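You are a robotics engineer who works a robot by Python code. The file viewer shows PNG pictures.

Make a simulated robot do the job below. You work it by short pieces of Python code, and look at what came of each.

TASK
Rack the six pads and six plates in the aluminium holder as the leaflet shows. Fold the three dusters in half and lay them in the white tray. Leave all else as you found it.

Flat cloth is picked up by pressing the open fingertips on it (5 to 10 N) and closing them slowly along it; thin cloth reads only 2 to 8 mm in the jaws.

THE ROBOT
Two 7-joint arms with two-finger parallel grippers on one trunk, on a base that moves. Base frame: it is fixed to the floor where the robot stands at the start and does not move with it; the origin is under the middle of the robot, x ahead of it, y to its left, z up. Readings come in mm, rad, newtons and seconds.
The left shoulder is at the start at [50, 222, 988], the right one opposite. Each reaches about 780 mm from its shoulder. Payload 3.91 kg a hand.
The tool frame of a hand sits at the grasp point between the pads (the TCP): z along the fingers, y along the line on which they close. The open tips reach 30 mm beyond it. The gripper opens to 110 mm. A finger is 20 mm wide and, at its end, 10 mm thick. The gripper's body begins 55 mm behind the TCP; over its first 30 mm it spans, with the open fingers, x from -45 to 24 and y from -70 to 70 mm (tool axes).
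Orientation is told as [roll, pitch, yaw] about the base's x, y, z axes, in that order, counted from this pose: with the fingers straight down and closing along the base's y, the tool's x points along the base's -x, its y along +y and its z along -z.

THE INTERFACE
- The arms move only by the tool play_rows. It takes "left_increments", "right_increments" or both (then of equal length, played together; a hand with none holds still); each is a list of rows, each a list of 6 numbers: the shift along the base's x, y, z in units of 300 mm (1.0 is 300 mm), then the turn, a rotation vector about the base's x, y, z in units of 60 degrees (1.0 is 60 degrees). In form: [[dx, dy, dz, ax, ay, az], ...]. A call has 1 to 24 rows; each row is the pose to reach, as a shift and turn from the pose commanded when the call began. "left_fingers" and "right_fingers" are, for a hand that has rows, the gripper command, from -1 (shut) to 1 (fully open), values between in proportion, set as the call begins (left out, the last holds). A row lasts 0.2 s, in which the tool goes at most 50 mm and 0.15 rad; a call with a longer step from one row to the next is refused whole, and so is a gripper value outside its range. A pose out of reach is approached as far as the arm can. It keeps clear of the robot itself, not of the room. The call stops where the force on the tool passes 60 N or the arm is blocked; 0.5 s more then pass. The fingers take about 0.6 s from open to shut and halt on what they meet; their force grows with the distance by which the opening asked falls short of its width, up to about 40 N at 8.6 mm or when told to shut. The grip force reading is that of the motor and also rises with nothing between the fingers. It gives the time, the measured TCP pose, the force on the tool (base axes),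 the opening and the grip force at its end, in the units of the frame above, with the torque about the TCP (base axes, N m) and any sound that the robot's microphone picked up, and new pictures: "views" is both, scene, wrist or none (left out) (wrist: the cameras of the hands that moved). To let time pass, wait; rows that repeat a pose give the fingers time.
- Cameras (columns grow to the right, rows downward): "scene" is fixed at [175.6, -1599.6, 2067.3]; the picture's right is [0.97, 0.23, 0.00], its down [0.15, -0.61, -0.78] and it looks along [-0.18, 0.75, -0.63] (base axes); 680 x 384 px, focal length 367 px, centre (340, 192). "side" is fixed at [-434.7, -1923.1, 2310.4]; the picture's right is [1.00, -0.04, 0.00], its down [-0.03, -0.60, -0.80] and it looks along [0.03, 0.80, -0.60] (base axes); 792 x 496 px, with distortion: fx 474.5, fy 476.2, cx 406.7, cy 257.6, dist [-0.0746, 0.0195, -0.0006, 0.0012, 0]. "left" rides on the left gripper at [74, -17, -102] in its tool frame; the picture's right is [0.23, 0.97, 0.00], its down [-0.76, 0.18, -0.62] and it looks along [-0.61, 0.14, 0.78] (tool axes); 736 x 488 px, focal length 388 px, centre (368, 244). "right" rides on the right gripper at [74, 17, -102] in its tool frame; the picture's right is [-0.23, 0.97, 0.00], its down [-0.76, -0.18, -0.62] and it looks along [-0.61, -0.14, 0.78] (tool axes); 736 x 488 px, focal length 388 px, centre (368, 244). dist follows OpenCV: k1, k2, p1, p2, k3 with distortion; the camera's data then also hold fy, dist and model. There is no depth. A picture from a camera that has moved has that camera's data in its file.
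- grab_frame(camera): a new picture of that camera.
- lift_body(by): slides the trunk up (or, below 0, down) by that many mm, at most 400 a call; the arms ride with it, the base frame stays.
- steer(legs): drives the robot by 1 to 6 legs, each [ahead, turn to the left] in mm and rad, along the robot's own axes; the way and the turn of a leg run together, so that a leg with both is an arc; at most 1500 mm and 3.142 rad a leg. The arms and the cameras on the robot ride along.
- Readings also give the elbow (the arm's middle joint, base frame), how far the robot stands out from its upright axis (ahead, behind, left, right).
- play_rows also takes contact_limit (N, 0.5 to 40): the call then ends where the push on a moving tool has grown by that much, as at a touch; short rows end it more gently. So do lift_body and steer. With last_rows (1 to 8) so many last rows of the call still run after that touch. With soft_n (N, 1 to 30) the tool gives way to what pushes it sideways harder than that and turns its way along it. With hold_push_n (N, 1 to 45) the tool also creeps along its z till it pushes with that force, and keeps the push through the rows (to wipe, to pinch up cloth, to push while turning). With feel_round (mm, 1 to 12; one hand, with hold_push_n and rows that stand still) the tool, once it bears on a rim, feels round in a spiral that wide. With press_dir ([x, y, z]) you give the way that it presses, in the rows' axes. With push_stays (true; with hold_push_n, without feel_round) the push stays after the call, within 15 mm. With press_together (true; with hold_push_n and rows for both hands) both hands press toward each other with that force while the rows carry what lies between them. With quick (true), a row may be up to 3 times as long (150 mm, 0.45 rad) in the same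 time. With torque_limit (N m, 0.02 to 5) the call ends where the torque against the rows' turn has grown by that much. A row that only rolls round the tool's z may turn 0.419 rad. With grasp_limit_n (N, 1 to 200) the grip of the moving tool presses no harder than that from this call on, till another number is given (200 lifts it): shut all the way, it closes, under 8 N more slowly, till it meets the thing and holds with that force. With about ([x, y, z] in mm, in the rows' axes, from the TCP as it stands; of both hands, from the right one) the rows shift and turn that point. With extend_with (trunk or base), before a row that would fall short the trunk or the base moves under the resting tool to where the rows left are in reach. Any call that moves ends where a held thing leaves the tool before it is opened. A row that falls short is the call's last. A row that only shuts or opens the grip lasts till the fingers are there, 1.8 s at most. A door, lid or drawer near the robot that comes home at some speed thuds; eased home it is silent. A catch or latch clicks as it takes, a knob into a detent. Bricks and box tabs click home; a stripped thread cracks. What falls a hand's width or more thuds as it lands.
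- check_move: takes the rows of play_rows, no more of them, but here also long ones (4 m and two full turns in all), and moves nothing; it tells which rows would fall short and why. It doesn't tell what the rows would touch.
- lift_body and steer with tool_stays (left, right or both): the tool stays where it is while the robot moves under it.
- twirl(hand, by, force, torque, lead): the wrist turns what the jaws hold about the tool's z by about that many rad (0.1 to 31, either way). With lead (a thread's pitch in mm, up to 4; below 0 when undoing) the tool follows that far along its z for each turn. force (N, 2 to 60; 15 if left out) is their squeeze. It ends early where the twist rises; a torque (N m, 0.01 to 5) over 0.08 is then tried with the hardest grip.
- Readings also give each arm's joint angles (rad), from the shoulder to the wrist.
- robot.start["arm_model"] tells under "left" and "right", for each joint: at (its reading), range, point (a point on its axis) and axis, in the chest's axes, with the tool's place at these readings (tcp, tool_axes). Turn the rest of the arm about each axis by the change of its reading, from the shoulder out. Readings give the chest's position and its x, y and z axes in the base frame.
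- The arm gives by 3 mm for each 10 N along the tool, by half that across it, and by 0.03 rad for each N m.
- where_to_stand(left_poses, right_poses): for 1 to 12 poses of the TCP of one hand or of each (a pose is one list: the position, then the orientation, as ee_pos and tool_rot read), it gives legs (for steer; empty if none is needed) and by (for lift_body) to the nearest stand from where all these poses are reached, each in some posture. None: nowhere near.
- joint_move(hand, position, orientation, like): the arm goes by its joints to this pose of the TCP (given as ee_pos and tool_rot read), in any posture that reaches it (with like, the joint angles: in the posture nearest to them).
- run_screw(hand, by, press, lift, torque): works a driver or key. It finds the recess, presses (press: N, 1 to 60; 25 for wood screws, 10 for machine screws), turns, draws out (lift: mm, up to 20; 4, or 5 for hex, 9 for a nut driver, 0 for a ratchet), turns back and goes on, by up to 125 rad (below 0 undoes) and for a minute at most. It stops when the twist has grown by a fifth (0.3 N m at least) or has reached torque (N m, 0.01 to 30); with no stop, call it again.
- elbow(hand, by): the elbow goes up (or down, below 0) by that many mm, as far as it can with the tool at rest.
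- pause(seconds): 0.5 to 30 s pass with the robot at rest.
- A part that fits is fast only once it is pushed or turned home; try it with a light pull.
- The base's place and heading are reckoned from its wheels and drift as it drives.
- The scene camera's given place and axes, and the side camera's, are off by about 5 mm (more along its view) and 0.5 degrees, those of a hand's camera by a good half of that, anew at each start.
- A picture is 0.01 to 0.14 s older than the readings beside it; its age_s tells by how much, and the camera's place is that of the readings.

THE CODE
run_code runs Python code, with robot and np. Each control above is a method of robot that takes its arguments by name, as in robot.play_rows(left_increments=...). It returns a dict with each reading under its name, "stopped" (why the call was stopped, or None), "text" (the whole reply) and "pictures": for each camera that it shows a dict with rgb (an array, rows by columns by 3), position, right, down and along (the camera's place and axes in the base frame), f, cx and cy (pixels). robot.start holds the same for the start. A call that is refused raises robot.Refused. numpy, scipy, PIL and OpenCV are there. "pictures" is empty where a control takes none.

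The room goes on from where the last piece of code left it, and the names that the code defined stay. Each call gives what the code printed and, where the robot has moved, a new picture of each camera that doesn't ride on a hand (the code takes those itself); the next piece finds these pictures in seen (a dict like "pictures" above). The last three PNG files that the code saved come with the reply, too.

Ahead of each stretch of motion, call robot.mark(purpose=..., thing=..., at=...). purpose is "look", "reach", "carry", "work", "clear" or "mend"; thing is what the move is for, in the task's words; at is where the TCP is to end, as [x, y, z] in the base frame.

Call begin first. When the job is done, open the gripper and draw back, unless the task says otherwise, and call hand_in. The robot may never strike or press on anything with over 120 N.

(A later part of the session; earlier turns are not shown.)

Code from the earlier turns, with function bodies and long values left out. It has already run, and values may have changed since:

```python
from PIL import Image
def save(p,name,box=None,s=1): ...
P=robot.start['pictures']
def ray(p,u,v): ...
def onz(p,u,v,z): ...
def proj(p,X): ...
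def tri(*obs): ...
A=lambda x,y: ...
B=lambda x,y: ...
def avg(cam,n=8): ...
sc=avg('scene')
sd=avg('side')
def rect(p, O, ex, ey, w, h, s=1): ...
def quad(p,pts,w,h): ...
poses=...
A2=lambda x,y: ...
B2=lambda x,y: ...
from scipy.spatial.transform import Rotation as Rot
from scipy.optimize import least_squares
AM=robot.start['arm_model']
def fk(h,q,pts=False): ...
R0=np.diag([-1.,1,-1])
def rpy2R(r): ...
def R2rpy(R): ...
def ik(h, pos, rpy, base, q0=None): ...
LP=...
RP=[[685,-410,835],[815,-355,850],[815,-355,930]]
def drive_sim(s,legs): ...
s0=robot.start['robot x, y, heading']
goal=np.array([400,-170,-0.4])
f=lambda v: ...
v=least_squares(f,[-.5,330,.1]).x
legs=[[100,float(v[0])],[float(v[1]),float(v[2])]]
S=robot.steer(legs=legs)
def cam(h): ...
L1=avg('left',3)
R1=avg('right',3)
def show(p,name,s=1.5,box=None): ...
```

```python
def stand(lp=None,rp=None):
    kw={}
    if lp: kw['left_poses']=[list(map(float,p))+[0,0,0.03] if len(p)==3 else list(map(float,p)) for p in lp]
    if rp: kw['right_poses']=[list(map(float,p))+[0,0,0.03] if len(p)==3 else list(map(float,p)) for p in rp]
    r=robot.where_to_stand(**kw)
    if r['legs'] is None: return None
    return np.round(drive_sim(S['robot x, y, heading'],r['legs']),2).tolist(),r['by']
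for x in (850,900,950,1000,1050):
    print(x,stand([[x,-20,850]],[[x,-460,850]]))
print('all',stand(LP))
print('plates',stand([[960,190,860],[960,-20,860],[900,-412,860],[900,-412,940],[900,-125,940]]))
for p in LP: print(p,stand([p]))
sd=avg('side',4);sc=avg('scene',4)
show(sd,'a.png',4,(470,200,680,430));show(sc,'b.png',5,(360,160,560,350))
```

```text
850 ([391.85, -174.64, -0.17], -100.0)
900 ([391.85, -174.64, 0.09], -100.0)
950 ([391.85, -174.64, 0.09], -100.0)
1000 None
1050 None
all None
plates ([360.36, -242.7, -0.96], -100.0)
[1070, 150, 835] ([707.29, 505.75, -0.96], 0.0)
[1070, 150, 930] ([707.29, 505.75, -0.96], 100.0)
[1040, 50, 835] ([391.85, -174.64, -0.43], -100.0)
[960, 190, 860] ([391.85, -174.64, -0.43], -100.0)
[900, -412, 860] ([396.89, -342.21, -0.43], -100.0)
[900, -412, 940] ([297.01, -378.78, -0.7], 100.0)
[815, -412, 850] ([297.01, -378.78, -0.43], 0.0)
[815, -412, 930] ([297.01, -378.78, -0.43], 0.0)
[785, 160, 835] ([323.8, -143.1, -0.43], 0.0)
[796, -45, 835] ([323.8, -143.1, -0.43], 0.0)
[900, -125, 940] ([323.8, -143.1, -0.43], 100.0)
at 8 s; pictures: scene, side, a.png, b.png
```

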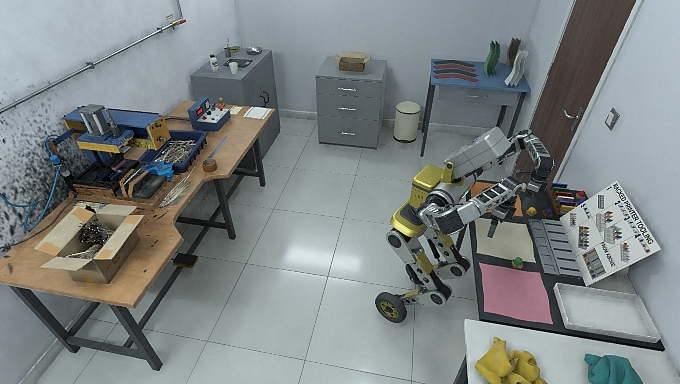

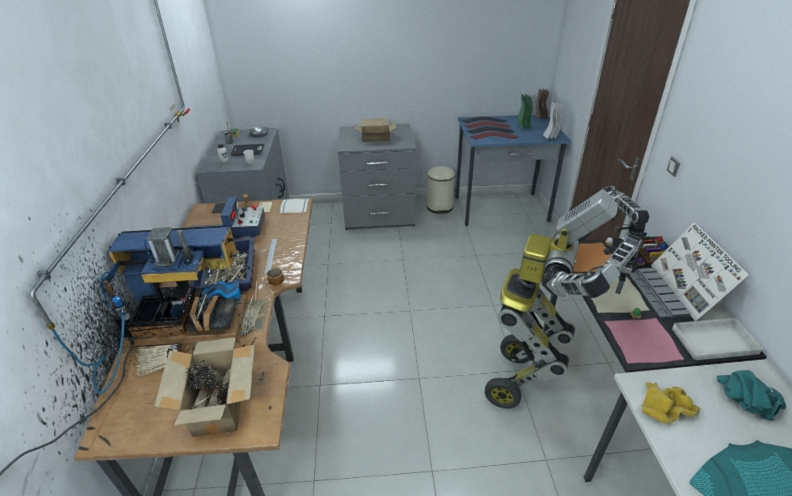

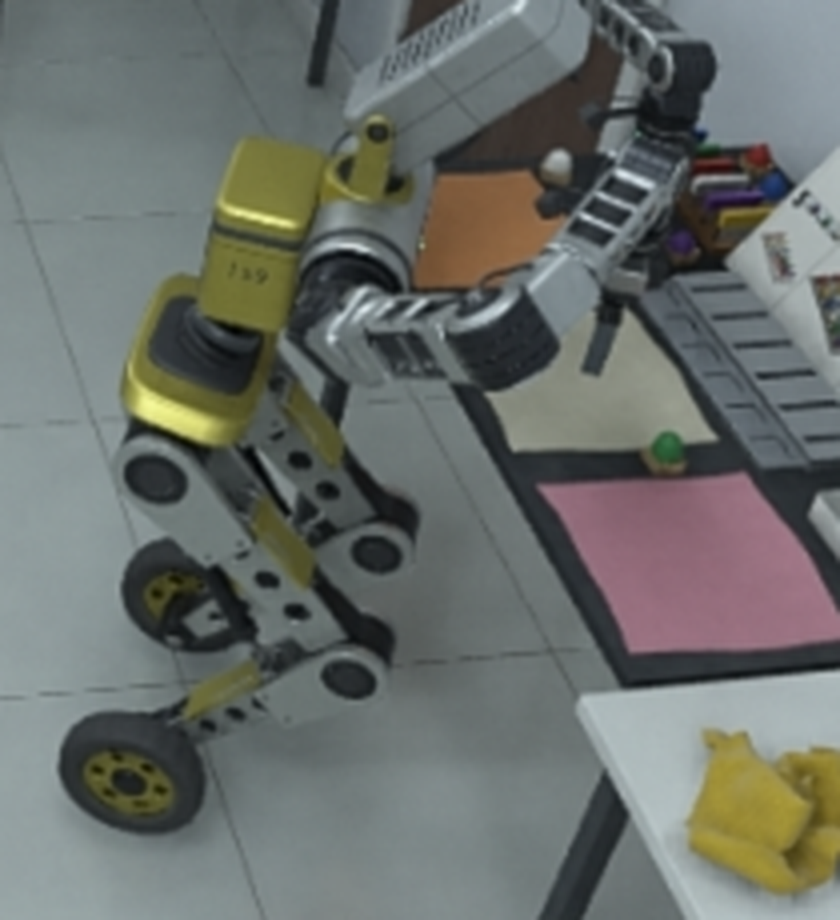

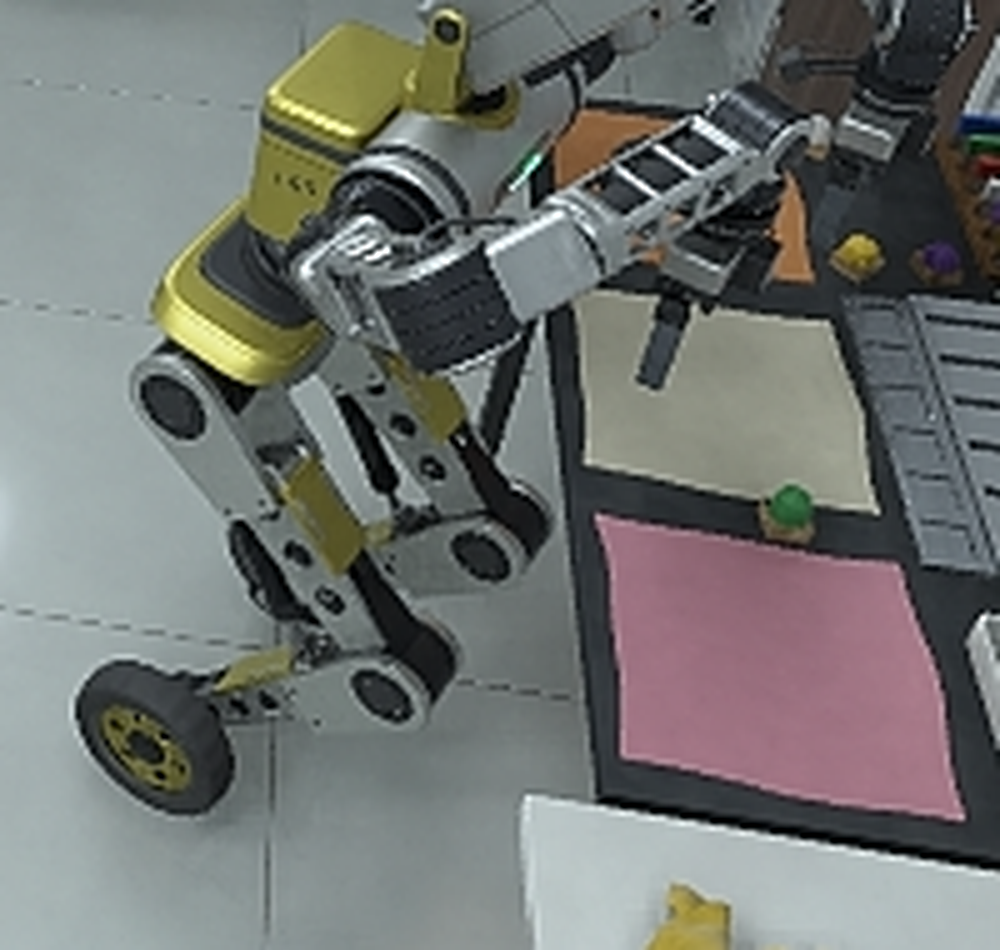

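```python
Lx=lambda x,y:(L1,x/1.5,y/1.5);Rx=lambda x,y:(R1,x/1.5,y/1.5)
print('pink far L',tri(Lx(37,326),Rx(738,367)))
for k,uv in {'cream far L':(574,184),'orange far R':(692,143),'holder front L':(654,205),'step L bottom':(672,311),'step L top':(675,318),'back L':(695,438),'p1 a':(554,248),'p1 b':(633,229),'p1 c':(645,296),'p1 d':(571,313),'s1 a':(607,346),'s1 b':(630,342),'s1 c':(651,440),'s1 d':(631,443),'leaf BL':(752,416)}.items():
    print(k,[onz(*Lx(*uv),z) for z in (800,815,830)])
print('white pad/blue pad/red pad base, from fixed cameras:')
for z in (830,840): print(z,onz(*A(636,197),z),onz(*B(539,174),z),onz(*A(634,233),z),onz(*B(555,208),z))
LP2=LP+[[685,-410,835],[815,-355,850]]
for base in [(320,-148,-0.95,988),(320,-148,-0.85,988),(297,-121,-0.95,988),(320,-148,-1.05,988)]:
    out=[];rg=np.array(AM['left']['range'])
    for p in LP2:
        q,e=ik('left',p,[0,0,0.03],base);m=np.minimum(q-rg[:,0],rg[:,1]-q);out.append((round(e),float(round(m.min(),2)),int(m.argmin())))
    print(base,out)
```

```text
pink far L (array([ 773.9, -412.1,  803.4]), [1.9, 1.9])
cream far L [array([ 754.4, -102.9,  800. ]), array([ 748.6, -102.3,  815. ]), array([ 742.8, -101.7,  830. ])]
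orange far R [array([746.5, -46.7, 800. ]), array([741.1, -49.3, 815. ]), array([735.8, -51.8, 830. ])]
holder front L [array([772.7, -66.6, 800. ]), array([765.9, -68. , 815. ]), array([759. , -69.4, 830. ])]
step L bottom [array([836.3, -62.7, 800. ]), array([826. , -64.3, 815. ]), array([815.6, -66. , 830. ])]
step L top [array([841.3, -61.4, 800. ]), array([830.7, -63.1, 815. ]), array([820.1, -64.8, 830. ])]
back L [array([939.8, -55.4, 800. ]), array([923.7, -57.5, 815. ]), array([907.7, -59.5, 830. ])]
p1 a [array([ 785.4, -119. ,  800. ]), array([ 777.9, -117.5,  815. ]), array([ 770.3, -116. ,  830. ])]
p1 b [array([783.2, -78.1, 800. ]), array([775.8, -78.9, 815. ]), array([768.4, -79.7, 830. ])]
p1 c [array([823.6, -76.3, 800. ]), array([813.9, -77.2, 815. ]), array([804.3, -78.1, 830. ])]
p1 d [array([ 826.2, -117.7,  800. ]), array([ 816.4, -116.3,  815. ]), array([ 806.7, -114.9,  830. ])]
s1 a [array([ 852.9, -101.4,  800. ]), array([ 841.7, -100.9,  815. ]), array([ 830.4, -100.4,  830. ])]
s1 b [array([852.8, -88. , 800. ]), array([841.5, -88.3, 815. ]), array([830.3, -88.5, 830. ])]
s1 c [array([935.8, -84.1, 800. ]), array([919.9, -84.6, 815. ]), array([904.1, -85. , 830. ])]
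s1 d [array([935.9, -97.4, 800. ]), array([920. , -97.1, 815. ]), array([904.2, -96.9, 830. ])]
leaf BL [array([927.1, -18.6, 800. ]), array([911.7, -22.7, 815. ]), array([896.3, -26.8, 830. ])]
white pad/blue pad/red pad base, from fixed cameras:
830 [1072.6  160.7  830. ] [1074.4  162.4  830. ] [1053.1   89.1  830. ] [1059.8   90.3  830. ]
840 [1065.3  146.4  840. ] [1064.2  148.3  840. ] [1046.    75.5  840. ] [1049.7   76.7  840. ]
(320, -148, -0.95, 988) [(0, 0.34, 5), (5, 0.1, 3), (0, 0.26, 5), (0, 0.14, 5), (0, 0.5, 5), (0, 0.33, 5), (0, 0.56, 2), (0, 0.4, 5), (24, 0.05, 5), (0, 0.09, 5), (0, 0.05, 5), (0, 0.58, 2), (0, 0.54, 5)]
(320, -148, -0.85, 988) [(0, 0.34, 3), (7, 0.1, 3), (0, 0.34, 5), (0, 0.12, 5), (0, 0.49, 5), (0, 0.32, 5), (0, 0.57, 5), (0, 0.41, 5), (0, 0.06, 5), (0, 0.15, 5), (0, 0.07, 5), (0, 0.6, 2), (0, 0.57, 5)]
(297, -121, -0.95, 988) [(4, 0.1, 3), (14, 0.1, 3), (0, 0.32, 5), (0, 0.13, 5), (0, 0.47, 5), (0, 0.3, 5), (0, 0.55, 5), (0, 0.39, 5), (0, 0.05, 1), (0, 0.13, 5), (0, 0.05, 5), (0, 0.57, 2), (0, 0.54, 5)]
(320, -148, -1.05, 988) [(0, 0.28, 5), (6, 0.1, 3), (0, 0.22, 5), (0, 0.19, 5), (0, 0.49, 5), (0, 0.31, 5), (0, 0.54, 5), (0, 0.37, 5), (58, 0.05, 1), (0, 0.05, 5), (0, 0.05, 5), (0, 0.56, 2), (0, 0.49, 5)]
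at 8 s; pictures: none, as the robot has not moved
```

```python
for p in ([650,-330,860],[600,-400,860],[500,-450,860],[750,-330,860],[700,-380,860]):
    print(p,stand([p]))
LP3=[[1065,175,835],[1065,175,920],[1045,90,835],[955,215,860],[955,215,930],[890,-377,860],[890,-377,940],[803,-380,850],[803,-380,920],[780,190,835],[780,190,900],[790,-20,835],[885,-92,940],[680,-385,835]]
for base in [(324,-143,-0.434,988),(324,-143,-0.7,988),(324,-143,-0.7,1048),(307,-132,-0.7,1048)]:
    out=[];rg=np.array(AM['left']['range'])
    for p in LP3:
        q,e=ik('left',p,[0,0,0.03],base);m=np.minimum(q-rg[:,0],rg[:,1]-q);out.append((round(e),float(round(m.min(),2)),int(m.argmin())))
    print(base,out)
```

```text
[650, -330, 860] ([323.8, -143.1, -0.43], 0.0)
[600, -400, 860] ([323.8, -143.1, -0.43], 0.0)
[500, -450, 860] ([292.25, -211.14, -0.43], 100.0)
[750, -330, 860] ([323.8, -143.1, -0.43], 0.0)
[700, -380, 860] ([292.25, -211.14, -0.43], 0.0)
(324, -143, -0.434, 988) [(23, 0.1, 3), (31, 0.1, 3), (0, 0.24, 3), (0, 0.37, 5), (0, 0.21, 5), (8, 0.1, 3), (18, 0.1, 3), (0, 0.38, 1), (0, 0.35, 1), (0, 0.19, 5), (0, 0.05, 5), (0, 0.45, 3), (0, 0.34, 5), (0, 0.38, 1)]
(324, -143, -0.7, 988) [(1, 0.1, 3), (10, 0.1, 3), (0, 0.44, 5), (0, 0.15, 5), (0, 0.05, 5), (0, 0.5, 5), (0, 0.33, 5), (0, 0.58, 5), (0, 0.45, 5), (0, 0.08, 5), (0, 0.05, 5), (0, 0.24, 5), (0, 0.17, 5), (0, 0.63, 2)]
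(324, -143, -0.7, 1048) [(1, 0.1, 3), (3, 0.1, 3), (0, 0.47, 2), (0, 0.35, 5), (0, 0.12, 5), (0, 0.6, 2), (0, 0.46, 5), (0, 0.59, 2), (0, 0.56, 5), (0, 0.23, 1), (0, 0.06, 5), (0, 0.25, 3), (0, 0.31, 5), (0, 0.6, 2)]
(307, -132, -0.7, 1048) [(10, 0.1, 3), (12, 0.1, 3), (0, 0.51, 2), (0, 0.37, 5), (0, 0.15, 5), (0, 0.58, 5), (0, 0.43, 5), (0, 0.59, 2), (0, 0.55, 5), (0, 0.3, 1), (0, 0.07, 5), (0, 0.32, 3), (0, 0.34, 5), (0, 0.6, 2)]
at 8 s; pictures: scene, side
```

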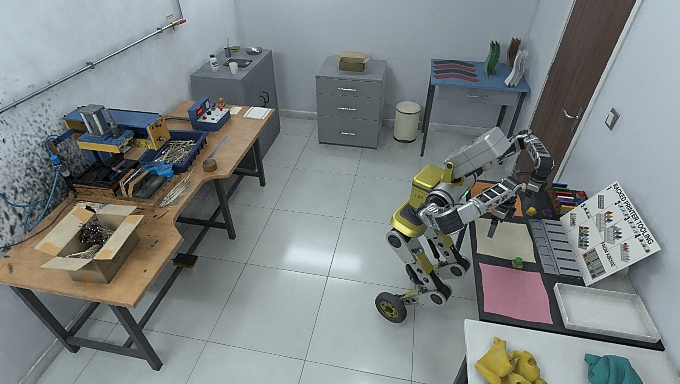

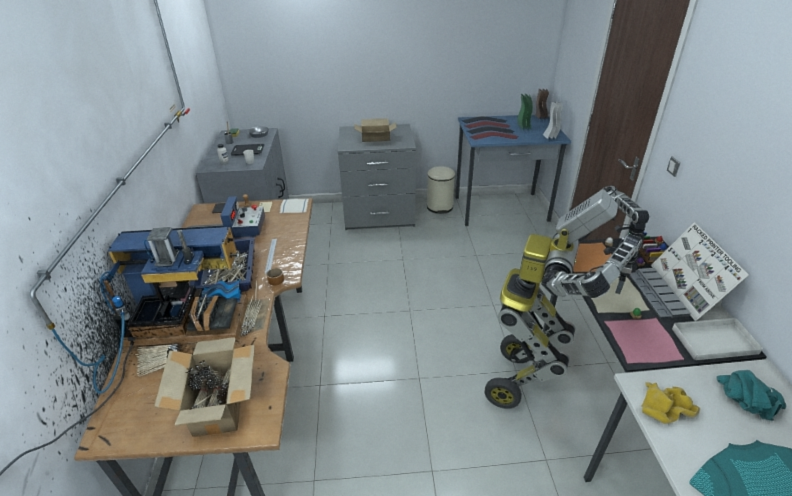

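```python
from scipy.spatial.transform import Slerp
def pose(h): return np.array(S[h+'_ee_pos'],float),rpy2R(S[h+'_tool_rot'])
def ori(yaw=0.,tilt=0.,roll=0.):
    # tilt>0: fingers lean forward (about the closing axis)
    return Rot.from_euler('z',yaw).as_matrix()@Rot.from_euler('y',-tilt).as_matrix()@Rot.from_euler('x',roll).as_matrix()@R0
def dense(h,wps,blend=30,start=None):
    p0,Rs=pose(h) if start is None else start
    V=[np.zeros(6)]
    for p,R in wps:
        rv=V[-1][3:] if R is None else Rot.from_matrix(R@Rs.T).as_rotvec()*333
        V.append(np.r_[np.array(p,float)-p0,rv])
    out=[V[0]]
    for i in range(1,len(V)-1):
        a,b,c=V[i-1],V[i],V[i+1];bl=blend[i-1] if np.ndim(blend) else blend
        la=max(np.linalg.norm((a-b)[:3]),1e-6);lc=max(np.linalg.norm((c-b)[:3]),1e-6)
        s=b+(a-b)*min(.5,bl/la);e=b+(c-b)*min(.5,bl/lc)
        for t in np.linspace(0,1,12): out.append((1-t)**2*s+2*t*(1-t)*b+t*t*e)
    out.append(V[-1]);D=np.array(out)
    d=np.diff(D,axis=0);s=np.r_[0,np.cumsum(np.maximum(np.maximum(np.linalg.norm(d[:,:3],axis=1),np.linalg.norm(d[:,3:],axis=1)),1e-9))]
    return D,s
def profile(L,v,v0,v1,n=None):
    # row steps easing in and out
    for m in ([n] if n else range(1,200)):
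        st=np.minimum(np.minimum(v0+np.arange(m)*14.,v1+np.arange(m)[::-1]*10.),v)
        if st.sum()>=L: break
    return np.cumsum(st)/st.sum()
def rows(h,wps,v=42,v0=18,v1=12,blend=30,n=None,start=None):
    D,s=dense(h,wps,blend,start);u=profile(s[-1],v,v0,v1,n)*s[-1]
    X=np.stack([np.interp(u,s,D[:,k]) for k in range(6)],1)
    return np.c_[X[:,:3]/300,X[:,3:]/333/(np.pi/3)].tolist()
def gapcmd(mm): return float(np.clip(mm/55-1,-1,1))
def brief(hs=('left',)):
    for h in hs:
        print(h,'t',S['t'],'pos',S[h+'_ee_pos'],'rot',S[h+'_tool_rot'],'F',S[h+'_ft_force'],'gap',S[h+'_finger_gap'],'grip',S[h+'_finger_force'],'\n   q',S[h+'_joint angles'],'elbow',S[h+'_elbow'],'chest z',S['chest position'][2])
    if S['stopped']: print('STOPPED',S['stopped'])
    ex=[l for l in S['text'].split('\n') if not any(l.startswith(k) for k in ('t:','left_','right_','trunk','robot x','stands','chest','stops so'))]
    if ex: print('  ',ex)
def play(h,rw,gap=None,**kw):
    global S
    a={h+'_increments':rw}
    if gap is not None: a[h+'_fingers']=gapcmd(gap)
    S=robot.play_rows(**a,**kw);brief((h,));return S
def go(h,wps,gap=None,v=42,v0=18,v1=12,blend=30,**kw):
    rw=rows(h,wps,v,v0,v1,blend);assert len(rw)<=24,len(rw)
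    return play(h,rw,gap,**kw)
def chk(h,wps,**kw):
    rw=rows(h,wps,**kw);print(len(rw),'rows:',robot.check_move(**{h+'_increments':rw})['text'])
wp=[([800,-120,1010],ori(-0.40,0.72))]
chk('left',wp)
robot.mark(purpose='look',thing='the leaflet',at=wp[-1][0])
go('left',wp)
L2=avg('left',4)
def showr(p,name,s=1.5,box=None):
    im=Image.fromarray(p['rgb'])
    if box: im=im.crop(box)
    im.resize((int(im.width*s),int(im.height*s)),Image.LANCZOS).rotate(180).save(name)
showr(L2,'a.png',2.2,(0,0,736,340))
```

```text
8 rows: every row is in reach
left t 9.8 pos [800.3, -120.1, 1010.4] rot [0.002, -0.721, -0.403] F [-4.2, -1.3, -1.6] gap 109.9 grip 0.1 
   q [2.325, 1.045, -1.766, 2.208, 1.475, -1.447, 1.192] elbow [677.0, 212.0, 1100.0] chest z 988.7
   ["left joints allow a turn about the tool's z of: [4.189, -1.745]"]
at 10 s; pictures: scene, side, a.png
```

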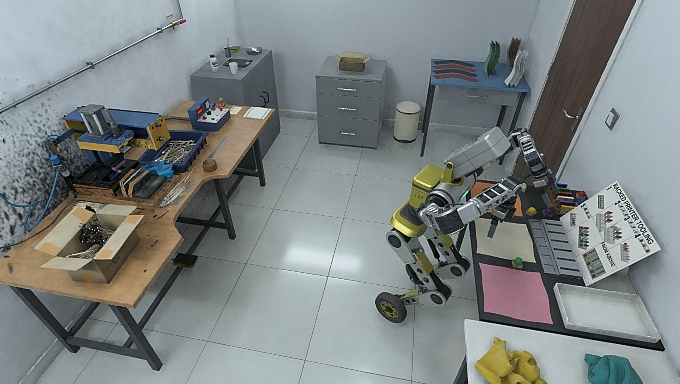

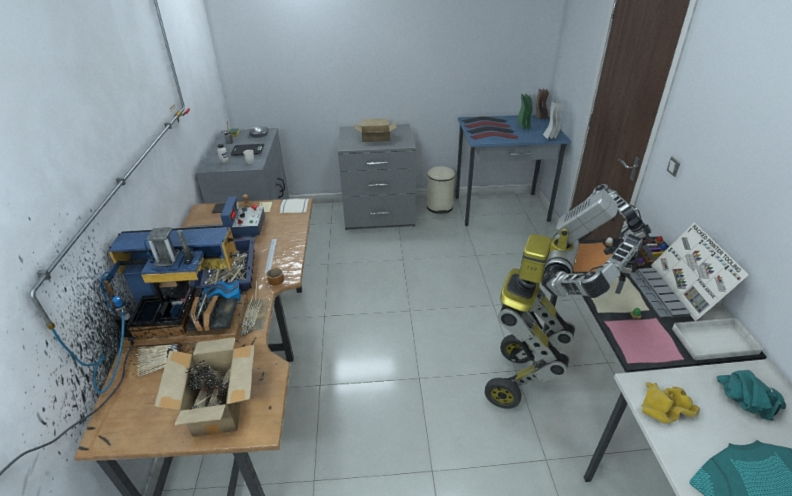

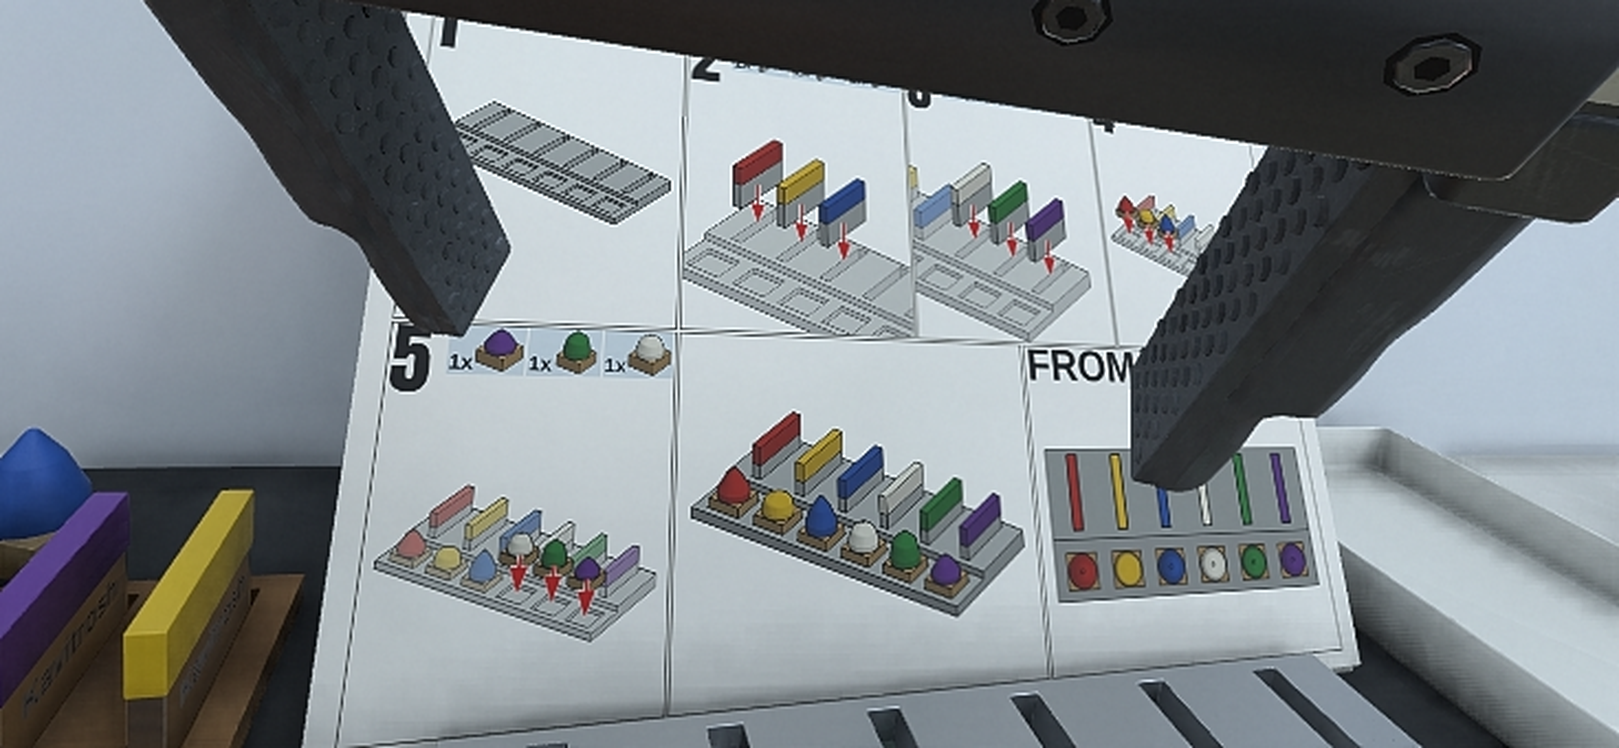

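```python
wp=[([895,105,955],ori(0.03,0.25))]
chk('left',wp)
robot.mark(purpose='reach',thing='the red plate',at=[955,130,865])
go('left',wp,gap=70)
L3=avg('left',4)
showr(L3,'a.png',2.2,(0,0,736,340))
```

```text
9 rows: every row is in reach
left t 12.0 pos [894.5, 105.6, 954.8] rot [0.0, -0.25, 0.028] F [-1.3, -2.1, -0.8] gap 69.9 grip 0.1 
   q [2.241, 1.372, -1.845, 1.681, 1.569, -1.756, 0.737] elbow [640.0, 274.0, 1033.0] chest z 988.4
   ["left joints allow a turn about the tool's z of: [3.665, -2.269]"]
at 12 s; pictures: scene, side, a.png
```

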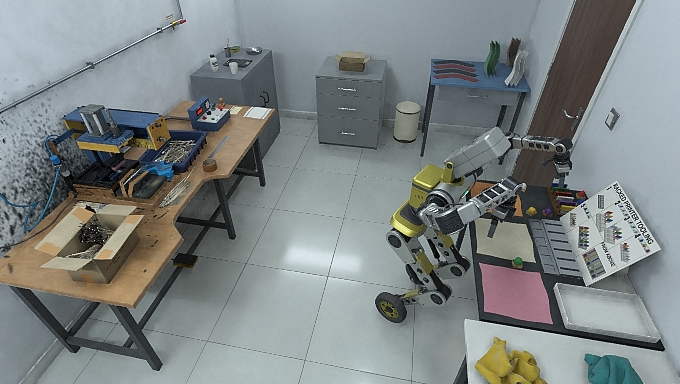

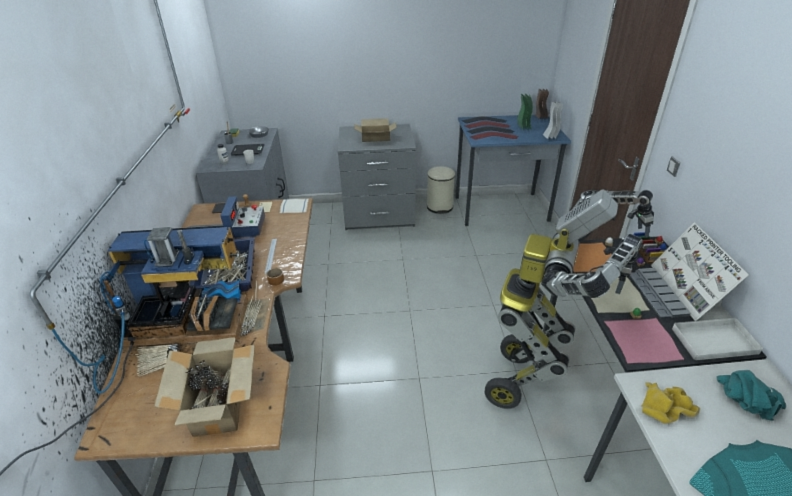

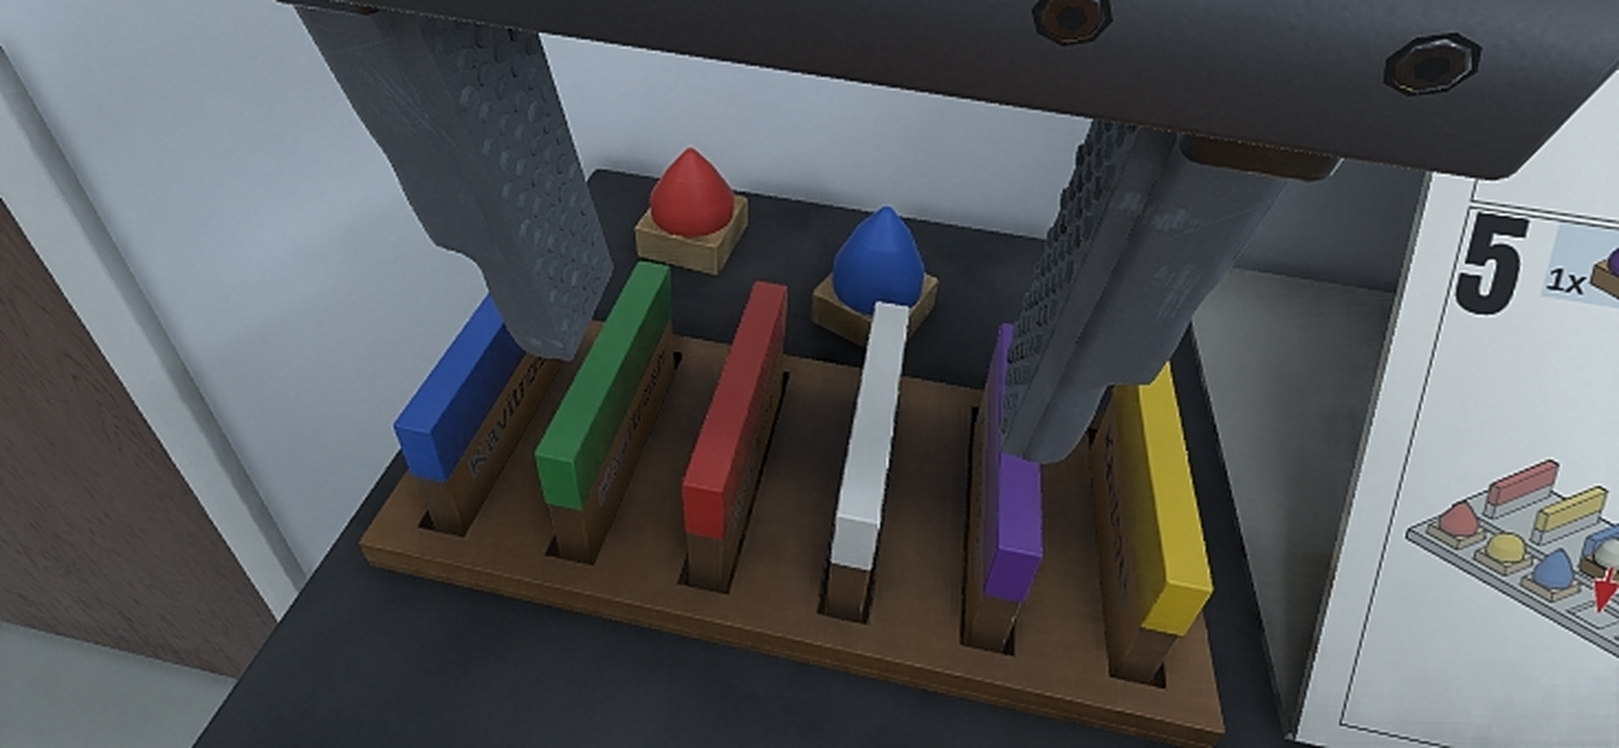

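```python
U=lambda p:(lambda x,y:(p,736-x/2.2,340-y/2.2))
u2,u3=U(L2),U(L3)
print('yel near TL',tri(u2(123,633),u3(1170,584)))
print('yel near TR',tri(u2(163,630),u3(1212,590)))
print('yel near grip bottom L',tri(u2(124,697),u3(1142,628)))
print('yel near grip bottom R',tri(u2(161,697),u3(1183,634)))
print('blue apex',tri(u2(33,428),u3(887,206)))
print('purple far TL',tri(u2(94,492),u3(1003,324)))
print('red near TL',tri(Lx(1068,403),u3(683,485)),tri(Lx(1093,429),u3(683,485)))
print('white near TL',tri(Lx(1013,443),u3(838,516)))
print('holder back R',tri(u2(1315,657),Rx(835,437)))
def zoom(p,name,box,s):
    # unrotated crop with pixel ticks
    from PIL import ImageDraw
    im=Image.fromarray(p['rgb']).crop(box);im=im.resize((im.width*s,im.height*s),Image.BICUBIC);d=ImageDraw.Draw(im)
    for u in range((box[0]//10+1)*10,box[2],10):
        d.line([((u-box[0])*s,0),((u-box[0])*s,6)],fill=(255,255,0))
        if u%20==0:d.text(((u-box[0])*s-8,7),str(u),fill=(255,255,0))
    for v in range((box[1]//10+1)*10,box[3],10):
        d.line([(0,(v-box[1])*s),(6,(v-box[1])*s)],fill=(255,255,0))
        if v%20==0:d.text((8,(v-box[1])*s-5),str(v),fill=(255,255,0))
    im.save(name)
zoom(L1,'a.png',(160,120,520,330),4);zoom(L1,'b.png',(600,220,736,380),6);zoom(L2,'c.png',(80,0,620,70),3)
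```

```text
yel near TL (array([918.8,  23. , 855.8]), [0.8, 0.8])
yel near TR (array([919.8,  13.9, 855.8]), [0.9, 0.9])
yel near grip bottom L (array([919.3,  23.2, 835. ]), [0.6, 0.6])
yel near grip bottom R (array([919.9,  14. , 834.9]), [1.3, 1.3])
blue apex (array([1042.4,  110.1,  852.3]), [1.2, 1.2])
purple far TL (array([992.2,  65.6, 854.8]), [1.0, 1.0])
red near TL (array([925.8, 145.4, 830.2]), [3.3, 3.3]) (array([910.5, 135.5, 859.6]), [0.3, 0.3])
white near TL (array([912.9,  98.3, 859.7]), [0.3, 0.3])
holder back R (array([ 908.3, -385.1,  815.2]), [20.2, 20.2])
at 12 s; pictures: a.png, b.png, c.png
```

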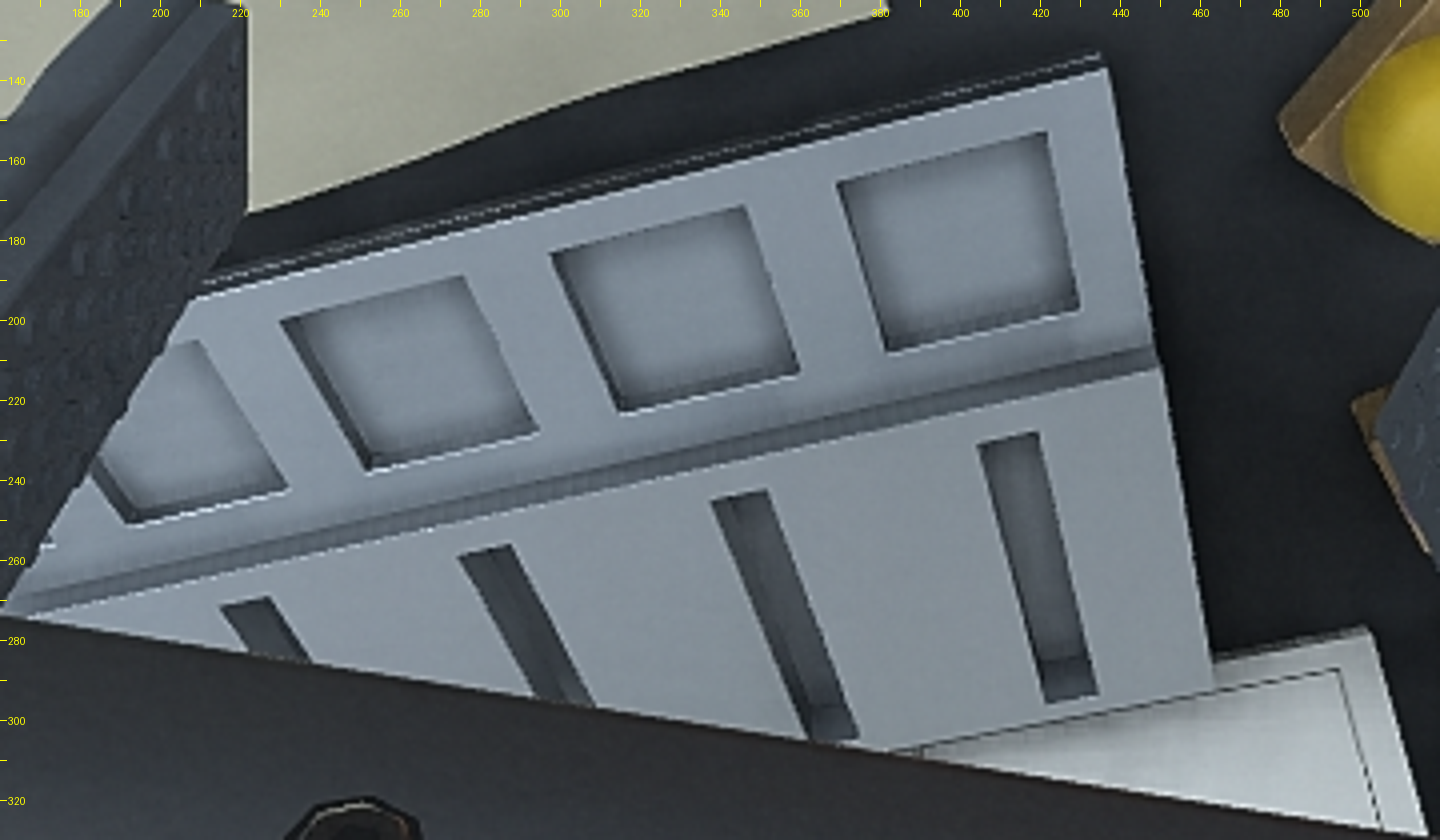

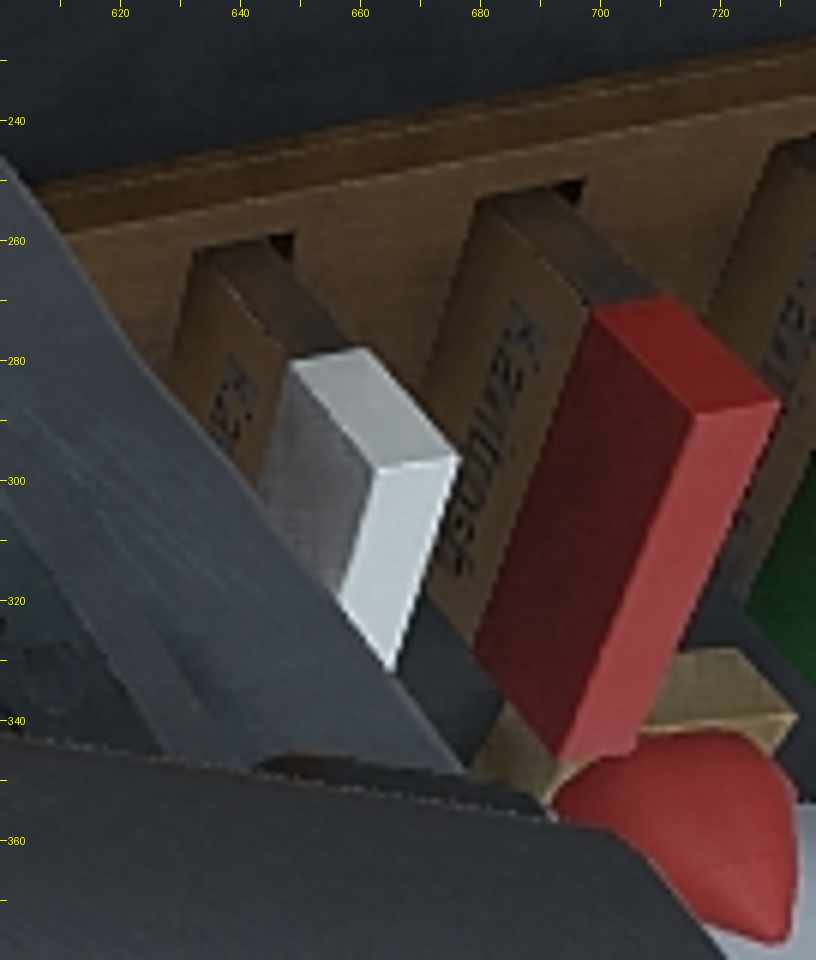

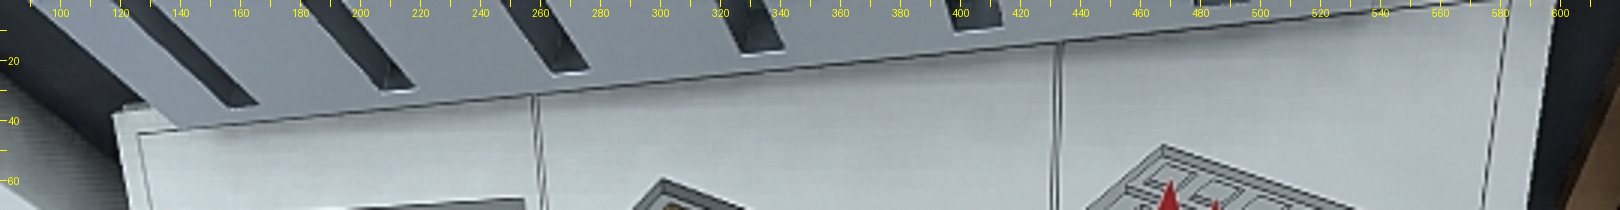

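```python
def cor(p,c):
    R=np.c_[p['right'],p['down'],p['along']];Uu,_,Vt=np.linalg.svd(R);R=Uu@Vt
    q=dict(p);q['position']=np.array(p['position'])+R@c[:3];R2=R@Rot.from_rotvec(np.array(c[3:])/1000).as_matrix()
    q['right'],q['down'],q['along']=R2.T;return q
OBS=[]
def ob(key,pix): OBS.append((key,)+tuple(pix))
za=lambda x,y:(L1,160+x/4,120+y/4);zb=lambda x,y:(L1,600+x/6,220+y/6);zc=lambda x,y:(L2,80+x/3,y/3)
C4=[(-1,-1),(-1,1),(1,1),(1,-1)]
for i,pts in enumerate([[(836,183),(1047,131),(1081,309),(888,353)],[(550,254),(745,205),(801,374),(620,414)],[(278,320),(464,275),(540,431),(366,472)],[None,(197,339),(289,489),(130,526)]]):
    for c,uv in zip(C4,pts):
        if uv: ob(('pocket',i)+c,za(*uv))
for i,pts in enumerate([[(976,444),(1038,431),(1099,694),(1044,704)],[(709,501),(767,489),(859,737),None],[(456,555),(511,544)],[(219,607),(270,596)]]):
    for c,uv in zip(C4,pts):
        if uv: ob(('slot',i)+c,za(*uv))
for i,(a,b) in {5:((227,109),(259,104)),4:((382,93),(416,89)),3:((553,75),(588,71)),2:((743,56),(785,51)),1:((954,33),(1004,27))}.items():
    ob(('slot',i,1,-1),zc(*a));ob(('slot',i,1,1),zc(*b))
# plate corners: (colour, sx, sy, level) level 0 top, 1 lower edge of the coloured grip
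PC=[(-1,1,0),(-1,-1,0),(-1,1,1),(-1,-1,1),(1,1,0),(1,-1,0)]
def obplate(col,f,pts):
    for c,uv in zip(PC,pts):
        if uv: ob(('plate',col)+c,f(*uv))
obplate('red',u3,[(683,485),(723,489),(686,535),(723,539),(755,282),(787,285)])
obplate('white',u3,[(838,516),(878,520),(833,565),(869,569),(877,302),(909,306)])
obplate('green',u3,[(535,454),(575,458),(545,505),(581,509),(639,262),(670,265)])
obplate('blue',u3,[(394,425),(432,428),(410,476),(446,481)])
obplate('purple',u3,[(998,549),(1040,553),(984,596),(1023,600),(1003,324)])
obplate('yellow',u3,[(1170,584),(1212,590),(1142,628),(1183,634)])
obplate('yellow',u2,[(123,633),(163,630),(124,697),(161,697),(219,491),(252,490)])
obplate('purple',u2,[None,None,None,None,(94,492),(128,492)])
obplate('white',zb,[(459,456),(376,471),(366,347),(289,361)])
obplate('red',zb,[(780,400),(693,417),(668,294),(588,308),None,(556,760)])
ob(('pt','redapex'),zb(780,943));ob(('pt','redapex'),u3(690,147));ob(('pt','blueapex'),u2(33,428));ob(('pt','blueapex'),u3(887,206))
PAR={'cam':np.zeros(6),'hold':np.array([880,-92,30,815,57,78,12,-84,810,39.]),'pl':np.array([74,9,857,20.]),'redapex':np.array([1065,175,850.]),'blueapex':np.array([1042,110,852.])}
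COL=['red','yellow','blue','white','green','purple']
for c,y in zip(['yellow','purple','white','red','green','blue'],[18,57,95,133,171,209]): PAR['pl_'+c]=np.array([950,y,30,0.])
def hpt(V,lx,ly,z):
    h=V['hold'];a=h[2]/1000;return np.array([h[0]+lx*np.cos(a)-ly*np.sin(a),h[1]+lx*np.sin(a)+ly*np.cos(a),z])
def model(V,k):
    h=V['hold']
    if k[0]=='slot': return hpt(V,k[2]*h[5]/2,-k[1]*h[4]+k[3]*h[6]/2,h[3])
    if k[0]=='pocket': return hpt(V,h[7]+k[2]*h[9]/2,-k[1]*h[4]+k[3]*h[9]/2,h[8])
    if k[0]=='plate':
        g=V['pl'];q=V['pl_'+k[1]];R=Rot.from_euler('xz',[q[3]/1000,q[2]/1000]).as_matrix()
        return np.array([q[0],q[1],g[2]])+R@[k[2]*g[0]/2,k[3]*g[1]/2,-k[4]*g[3]]
    if k[0]=='pt': return V[k[1]]
    if k[0]=='fn': return k[1](V)
PRI={}
def BA(verbose=True):
    global PAR
    ks=list(PAR);sz=np.cumsum([0]+[len(PAR[k]) for k in ks])
    un=lambda x:{k:x[sz[i]:sz[i+1]] for i,k in enumerate(ks)}
    pics={id(o[1]):o[1] for o in OBS}
    def f(x):
        V=un(x);cp={i:cor(p,V['cam']) for i,p in pics.items()}
        r=[proj(cp[id(o[1])],model(V,o[0]))[0]-o[2:4] for o in OBS]
        pr=[V['cam']/[3,3,3,5,5,5]*0.6]+[[(V[k][2]-V['hold'][2])/30,V[k][3]/60] for k in ks if k.startswith('pl_')]+[g(V) for g in PRI.values()]
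        return np.concatenate(r+pr)
    s=least_squares(f,np.concatenate([PAR[k] for k in ks]),loss='soft_l1',f_scale=1.0)
    PAR=un(s.x);e=np.linalg.norm(s.fun[:2*len(OBS)].reshape(-1,2),axis=1)
    if verbose:
        for k,v in PAR.items():print(k,v)
    print('rms px',np.sqrt((e**2).mean()).round(2),'worst',[(OBS[i][0][:5] if OBS[i][0][0]!='fn' else i,round(float(e[i]),1)) for i in np.argsort(-e)[:5]])
BA()
zoom(L3,'a.png',(220,100,540,290),4)
```

```text
cam [-5.4  0.7  4.  -2.7 -3.7  2.9]
hold [871.7 -99.8  56.9 825.8  54.8  75.2  11.8 -76.2 817.6  37.7]
pl [ 75.1   9.6 854.9  20.8]
redapex [1068.   186.2  847.8]
blueapex [1047.5  104.2  852.9]
pl_yellow [962.7  15.6  61.6   3.1]
pl_purple [960.6  53.5  49.1 -22.5]
pl_white [958.5  91.4  58.1  -6.8]
pl_red [956.2 129.3  61.5  -4.2]
pl_green [954.2 167.2  60.2   7.8]
pl_blue [952.1 205.6  77.6  18.2]
rms px 0.61 worst [(('plate', 'blue', -1, -1, 0), 1.7), (('plate', 'green', -1, -1, 0), 1.6), (('plate', 'white', -1, 1, 1), 1.3), (('plate', 'green', -1, 1, 1), 1.2), (('plate', 'yellow', -1, -1, 1), 1.2)]
at 12 s; pictures: a.png
```

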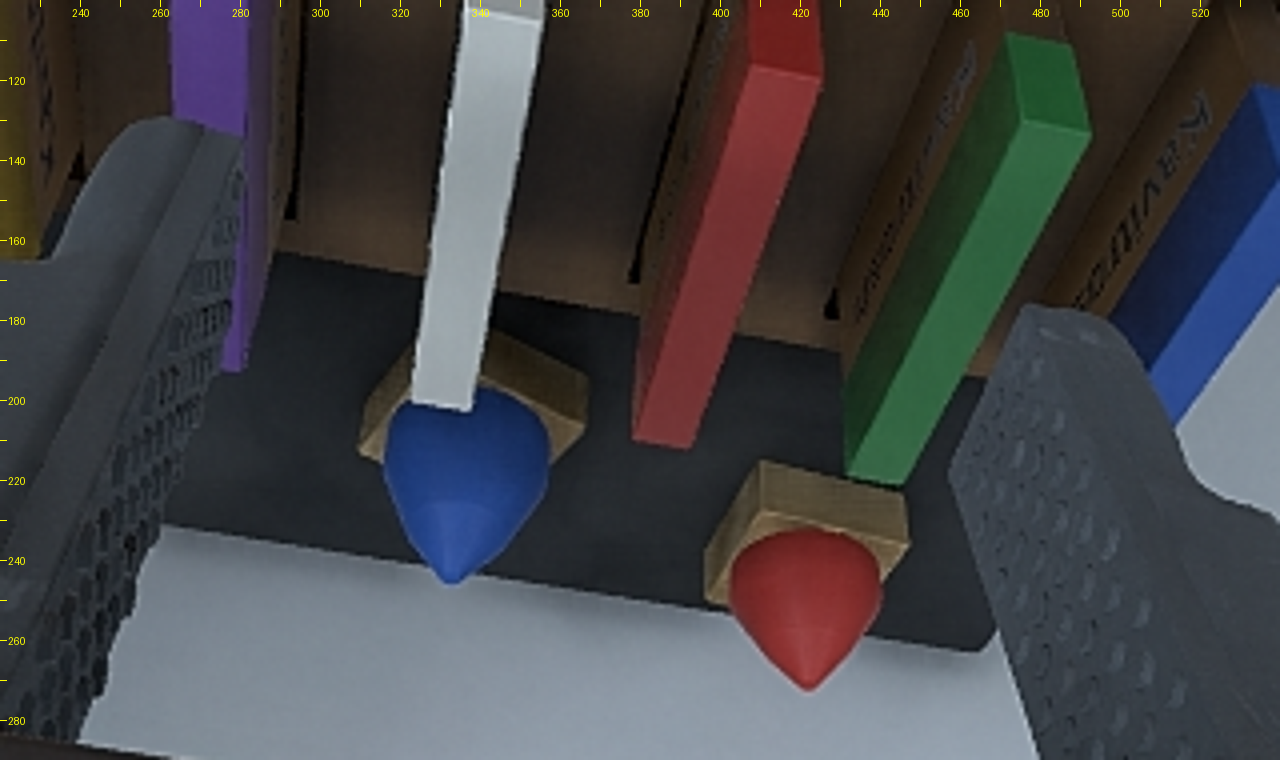

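```python
def camR(p):
    R=np.c_[p['right'],p['down'],p['along']];Uu,_,Vt=np.linalg.svd(R);return Uu@Vt
pT,RT=pose('left');MR={'left':RT.T@camR(L3)};MT={'left':RT.T@(L3['position']-pT)}
pT2,RT2=np.array(robot.start['right_ee_pos']),rpy2R(robot.start['right_tool_rot']);MR['right']=RT2.T@camR(P['right']);MT['right']=RT2.T@(P['right']['position']-pT2)
print(np.round(MR['left'],4).tolist(),MT)
def toolof(p,h='left'):
    R=camR(p)@MR[h].T;return np.array(p['position'])-R@MT[h],R
for nm,p,g in (('L3',L3,69.9),('L1',L1,109.9)):
    t,R=toolof(p)
    for sy in (-1,1):
        for sx in (1,-1):
            X=t+R@[sx*10,sy*g/2,30];print(nm,sx,sy,proj(p,X)[0],proj(cor(p,PAR['cam']),X)[0])
def gam(p,g=0.55):
    q=dict(p);q['rgb']=(255*(p['rgb']/255.)**g).astype(np.uint8);return q
a=gam(L3);b=gam(L1)
zoom(a,'a.png',(200,110,320,260),6);zoom(a,'b.png',(430,150,560,300),6);zoom(b,'c.png',(150,100,620,290),3)
```

```text
[[0.2272, -0.7612, -0.6074], [0.9739, 0.1776, 0.1417], [-0.0, -0.6237, 0.7817]] {'left': array([  73.9,  -16.7, -101.9]), 'right': array([  73.2,   16.8, -103. ])}
L3 1 -1 [278.1 141.5] [291.9 135.8]
L3 -1 -1 [273.7 188.7] [286.5 184.7]
L3 1 1 [460.9 180.6] [479.2 175.6]
L3 -1 1 [443.  221.9] [459.5 218.4]
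L1 1 -1 [220.9 129.3] [233.3 123.3]
L1 -1 -1 [221.1 178.4] [232.7 174.2]
L1 1 1 [508.8 190.8] [528.2 186.1]
L1 -1 1 [487.7 230.7] [505.2 227.3]
at 12 s; pictures: a.png, b.png, c.png
```

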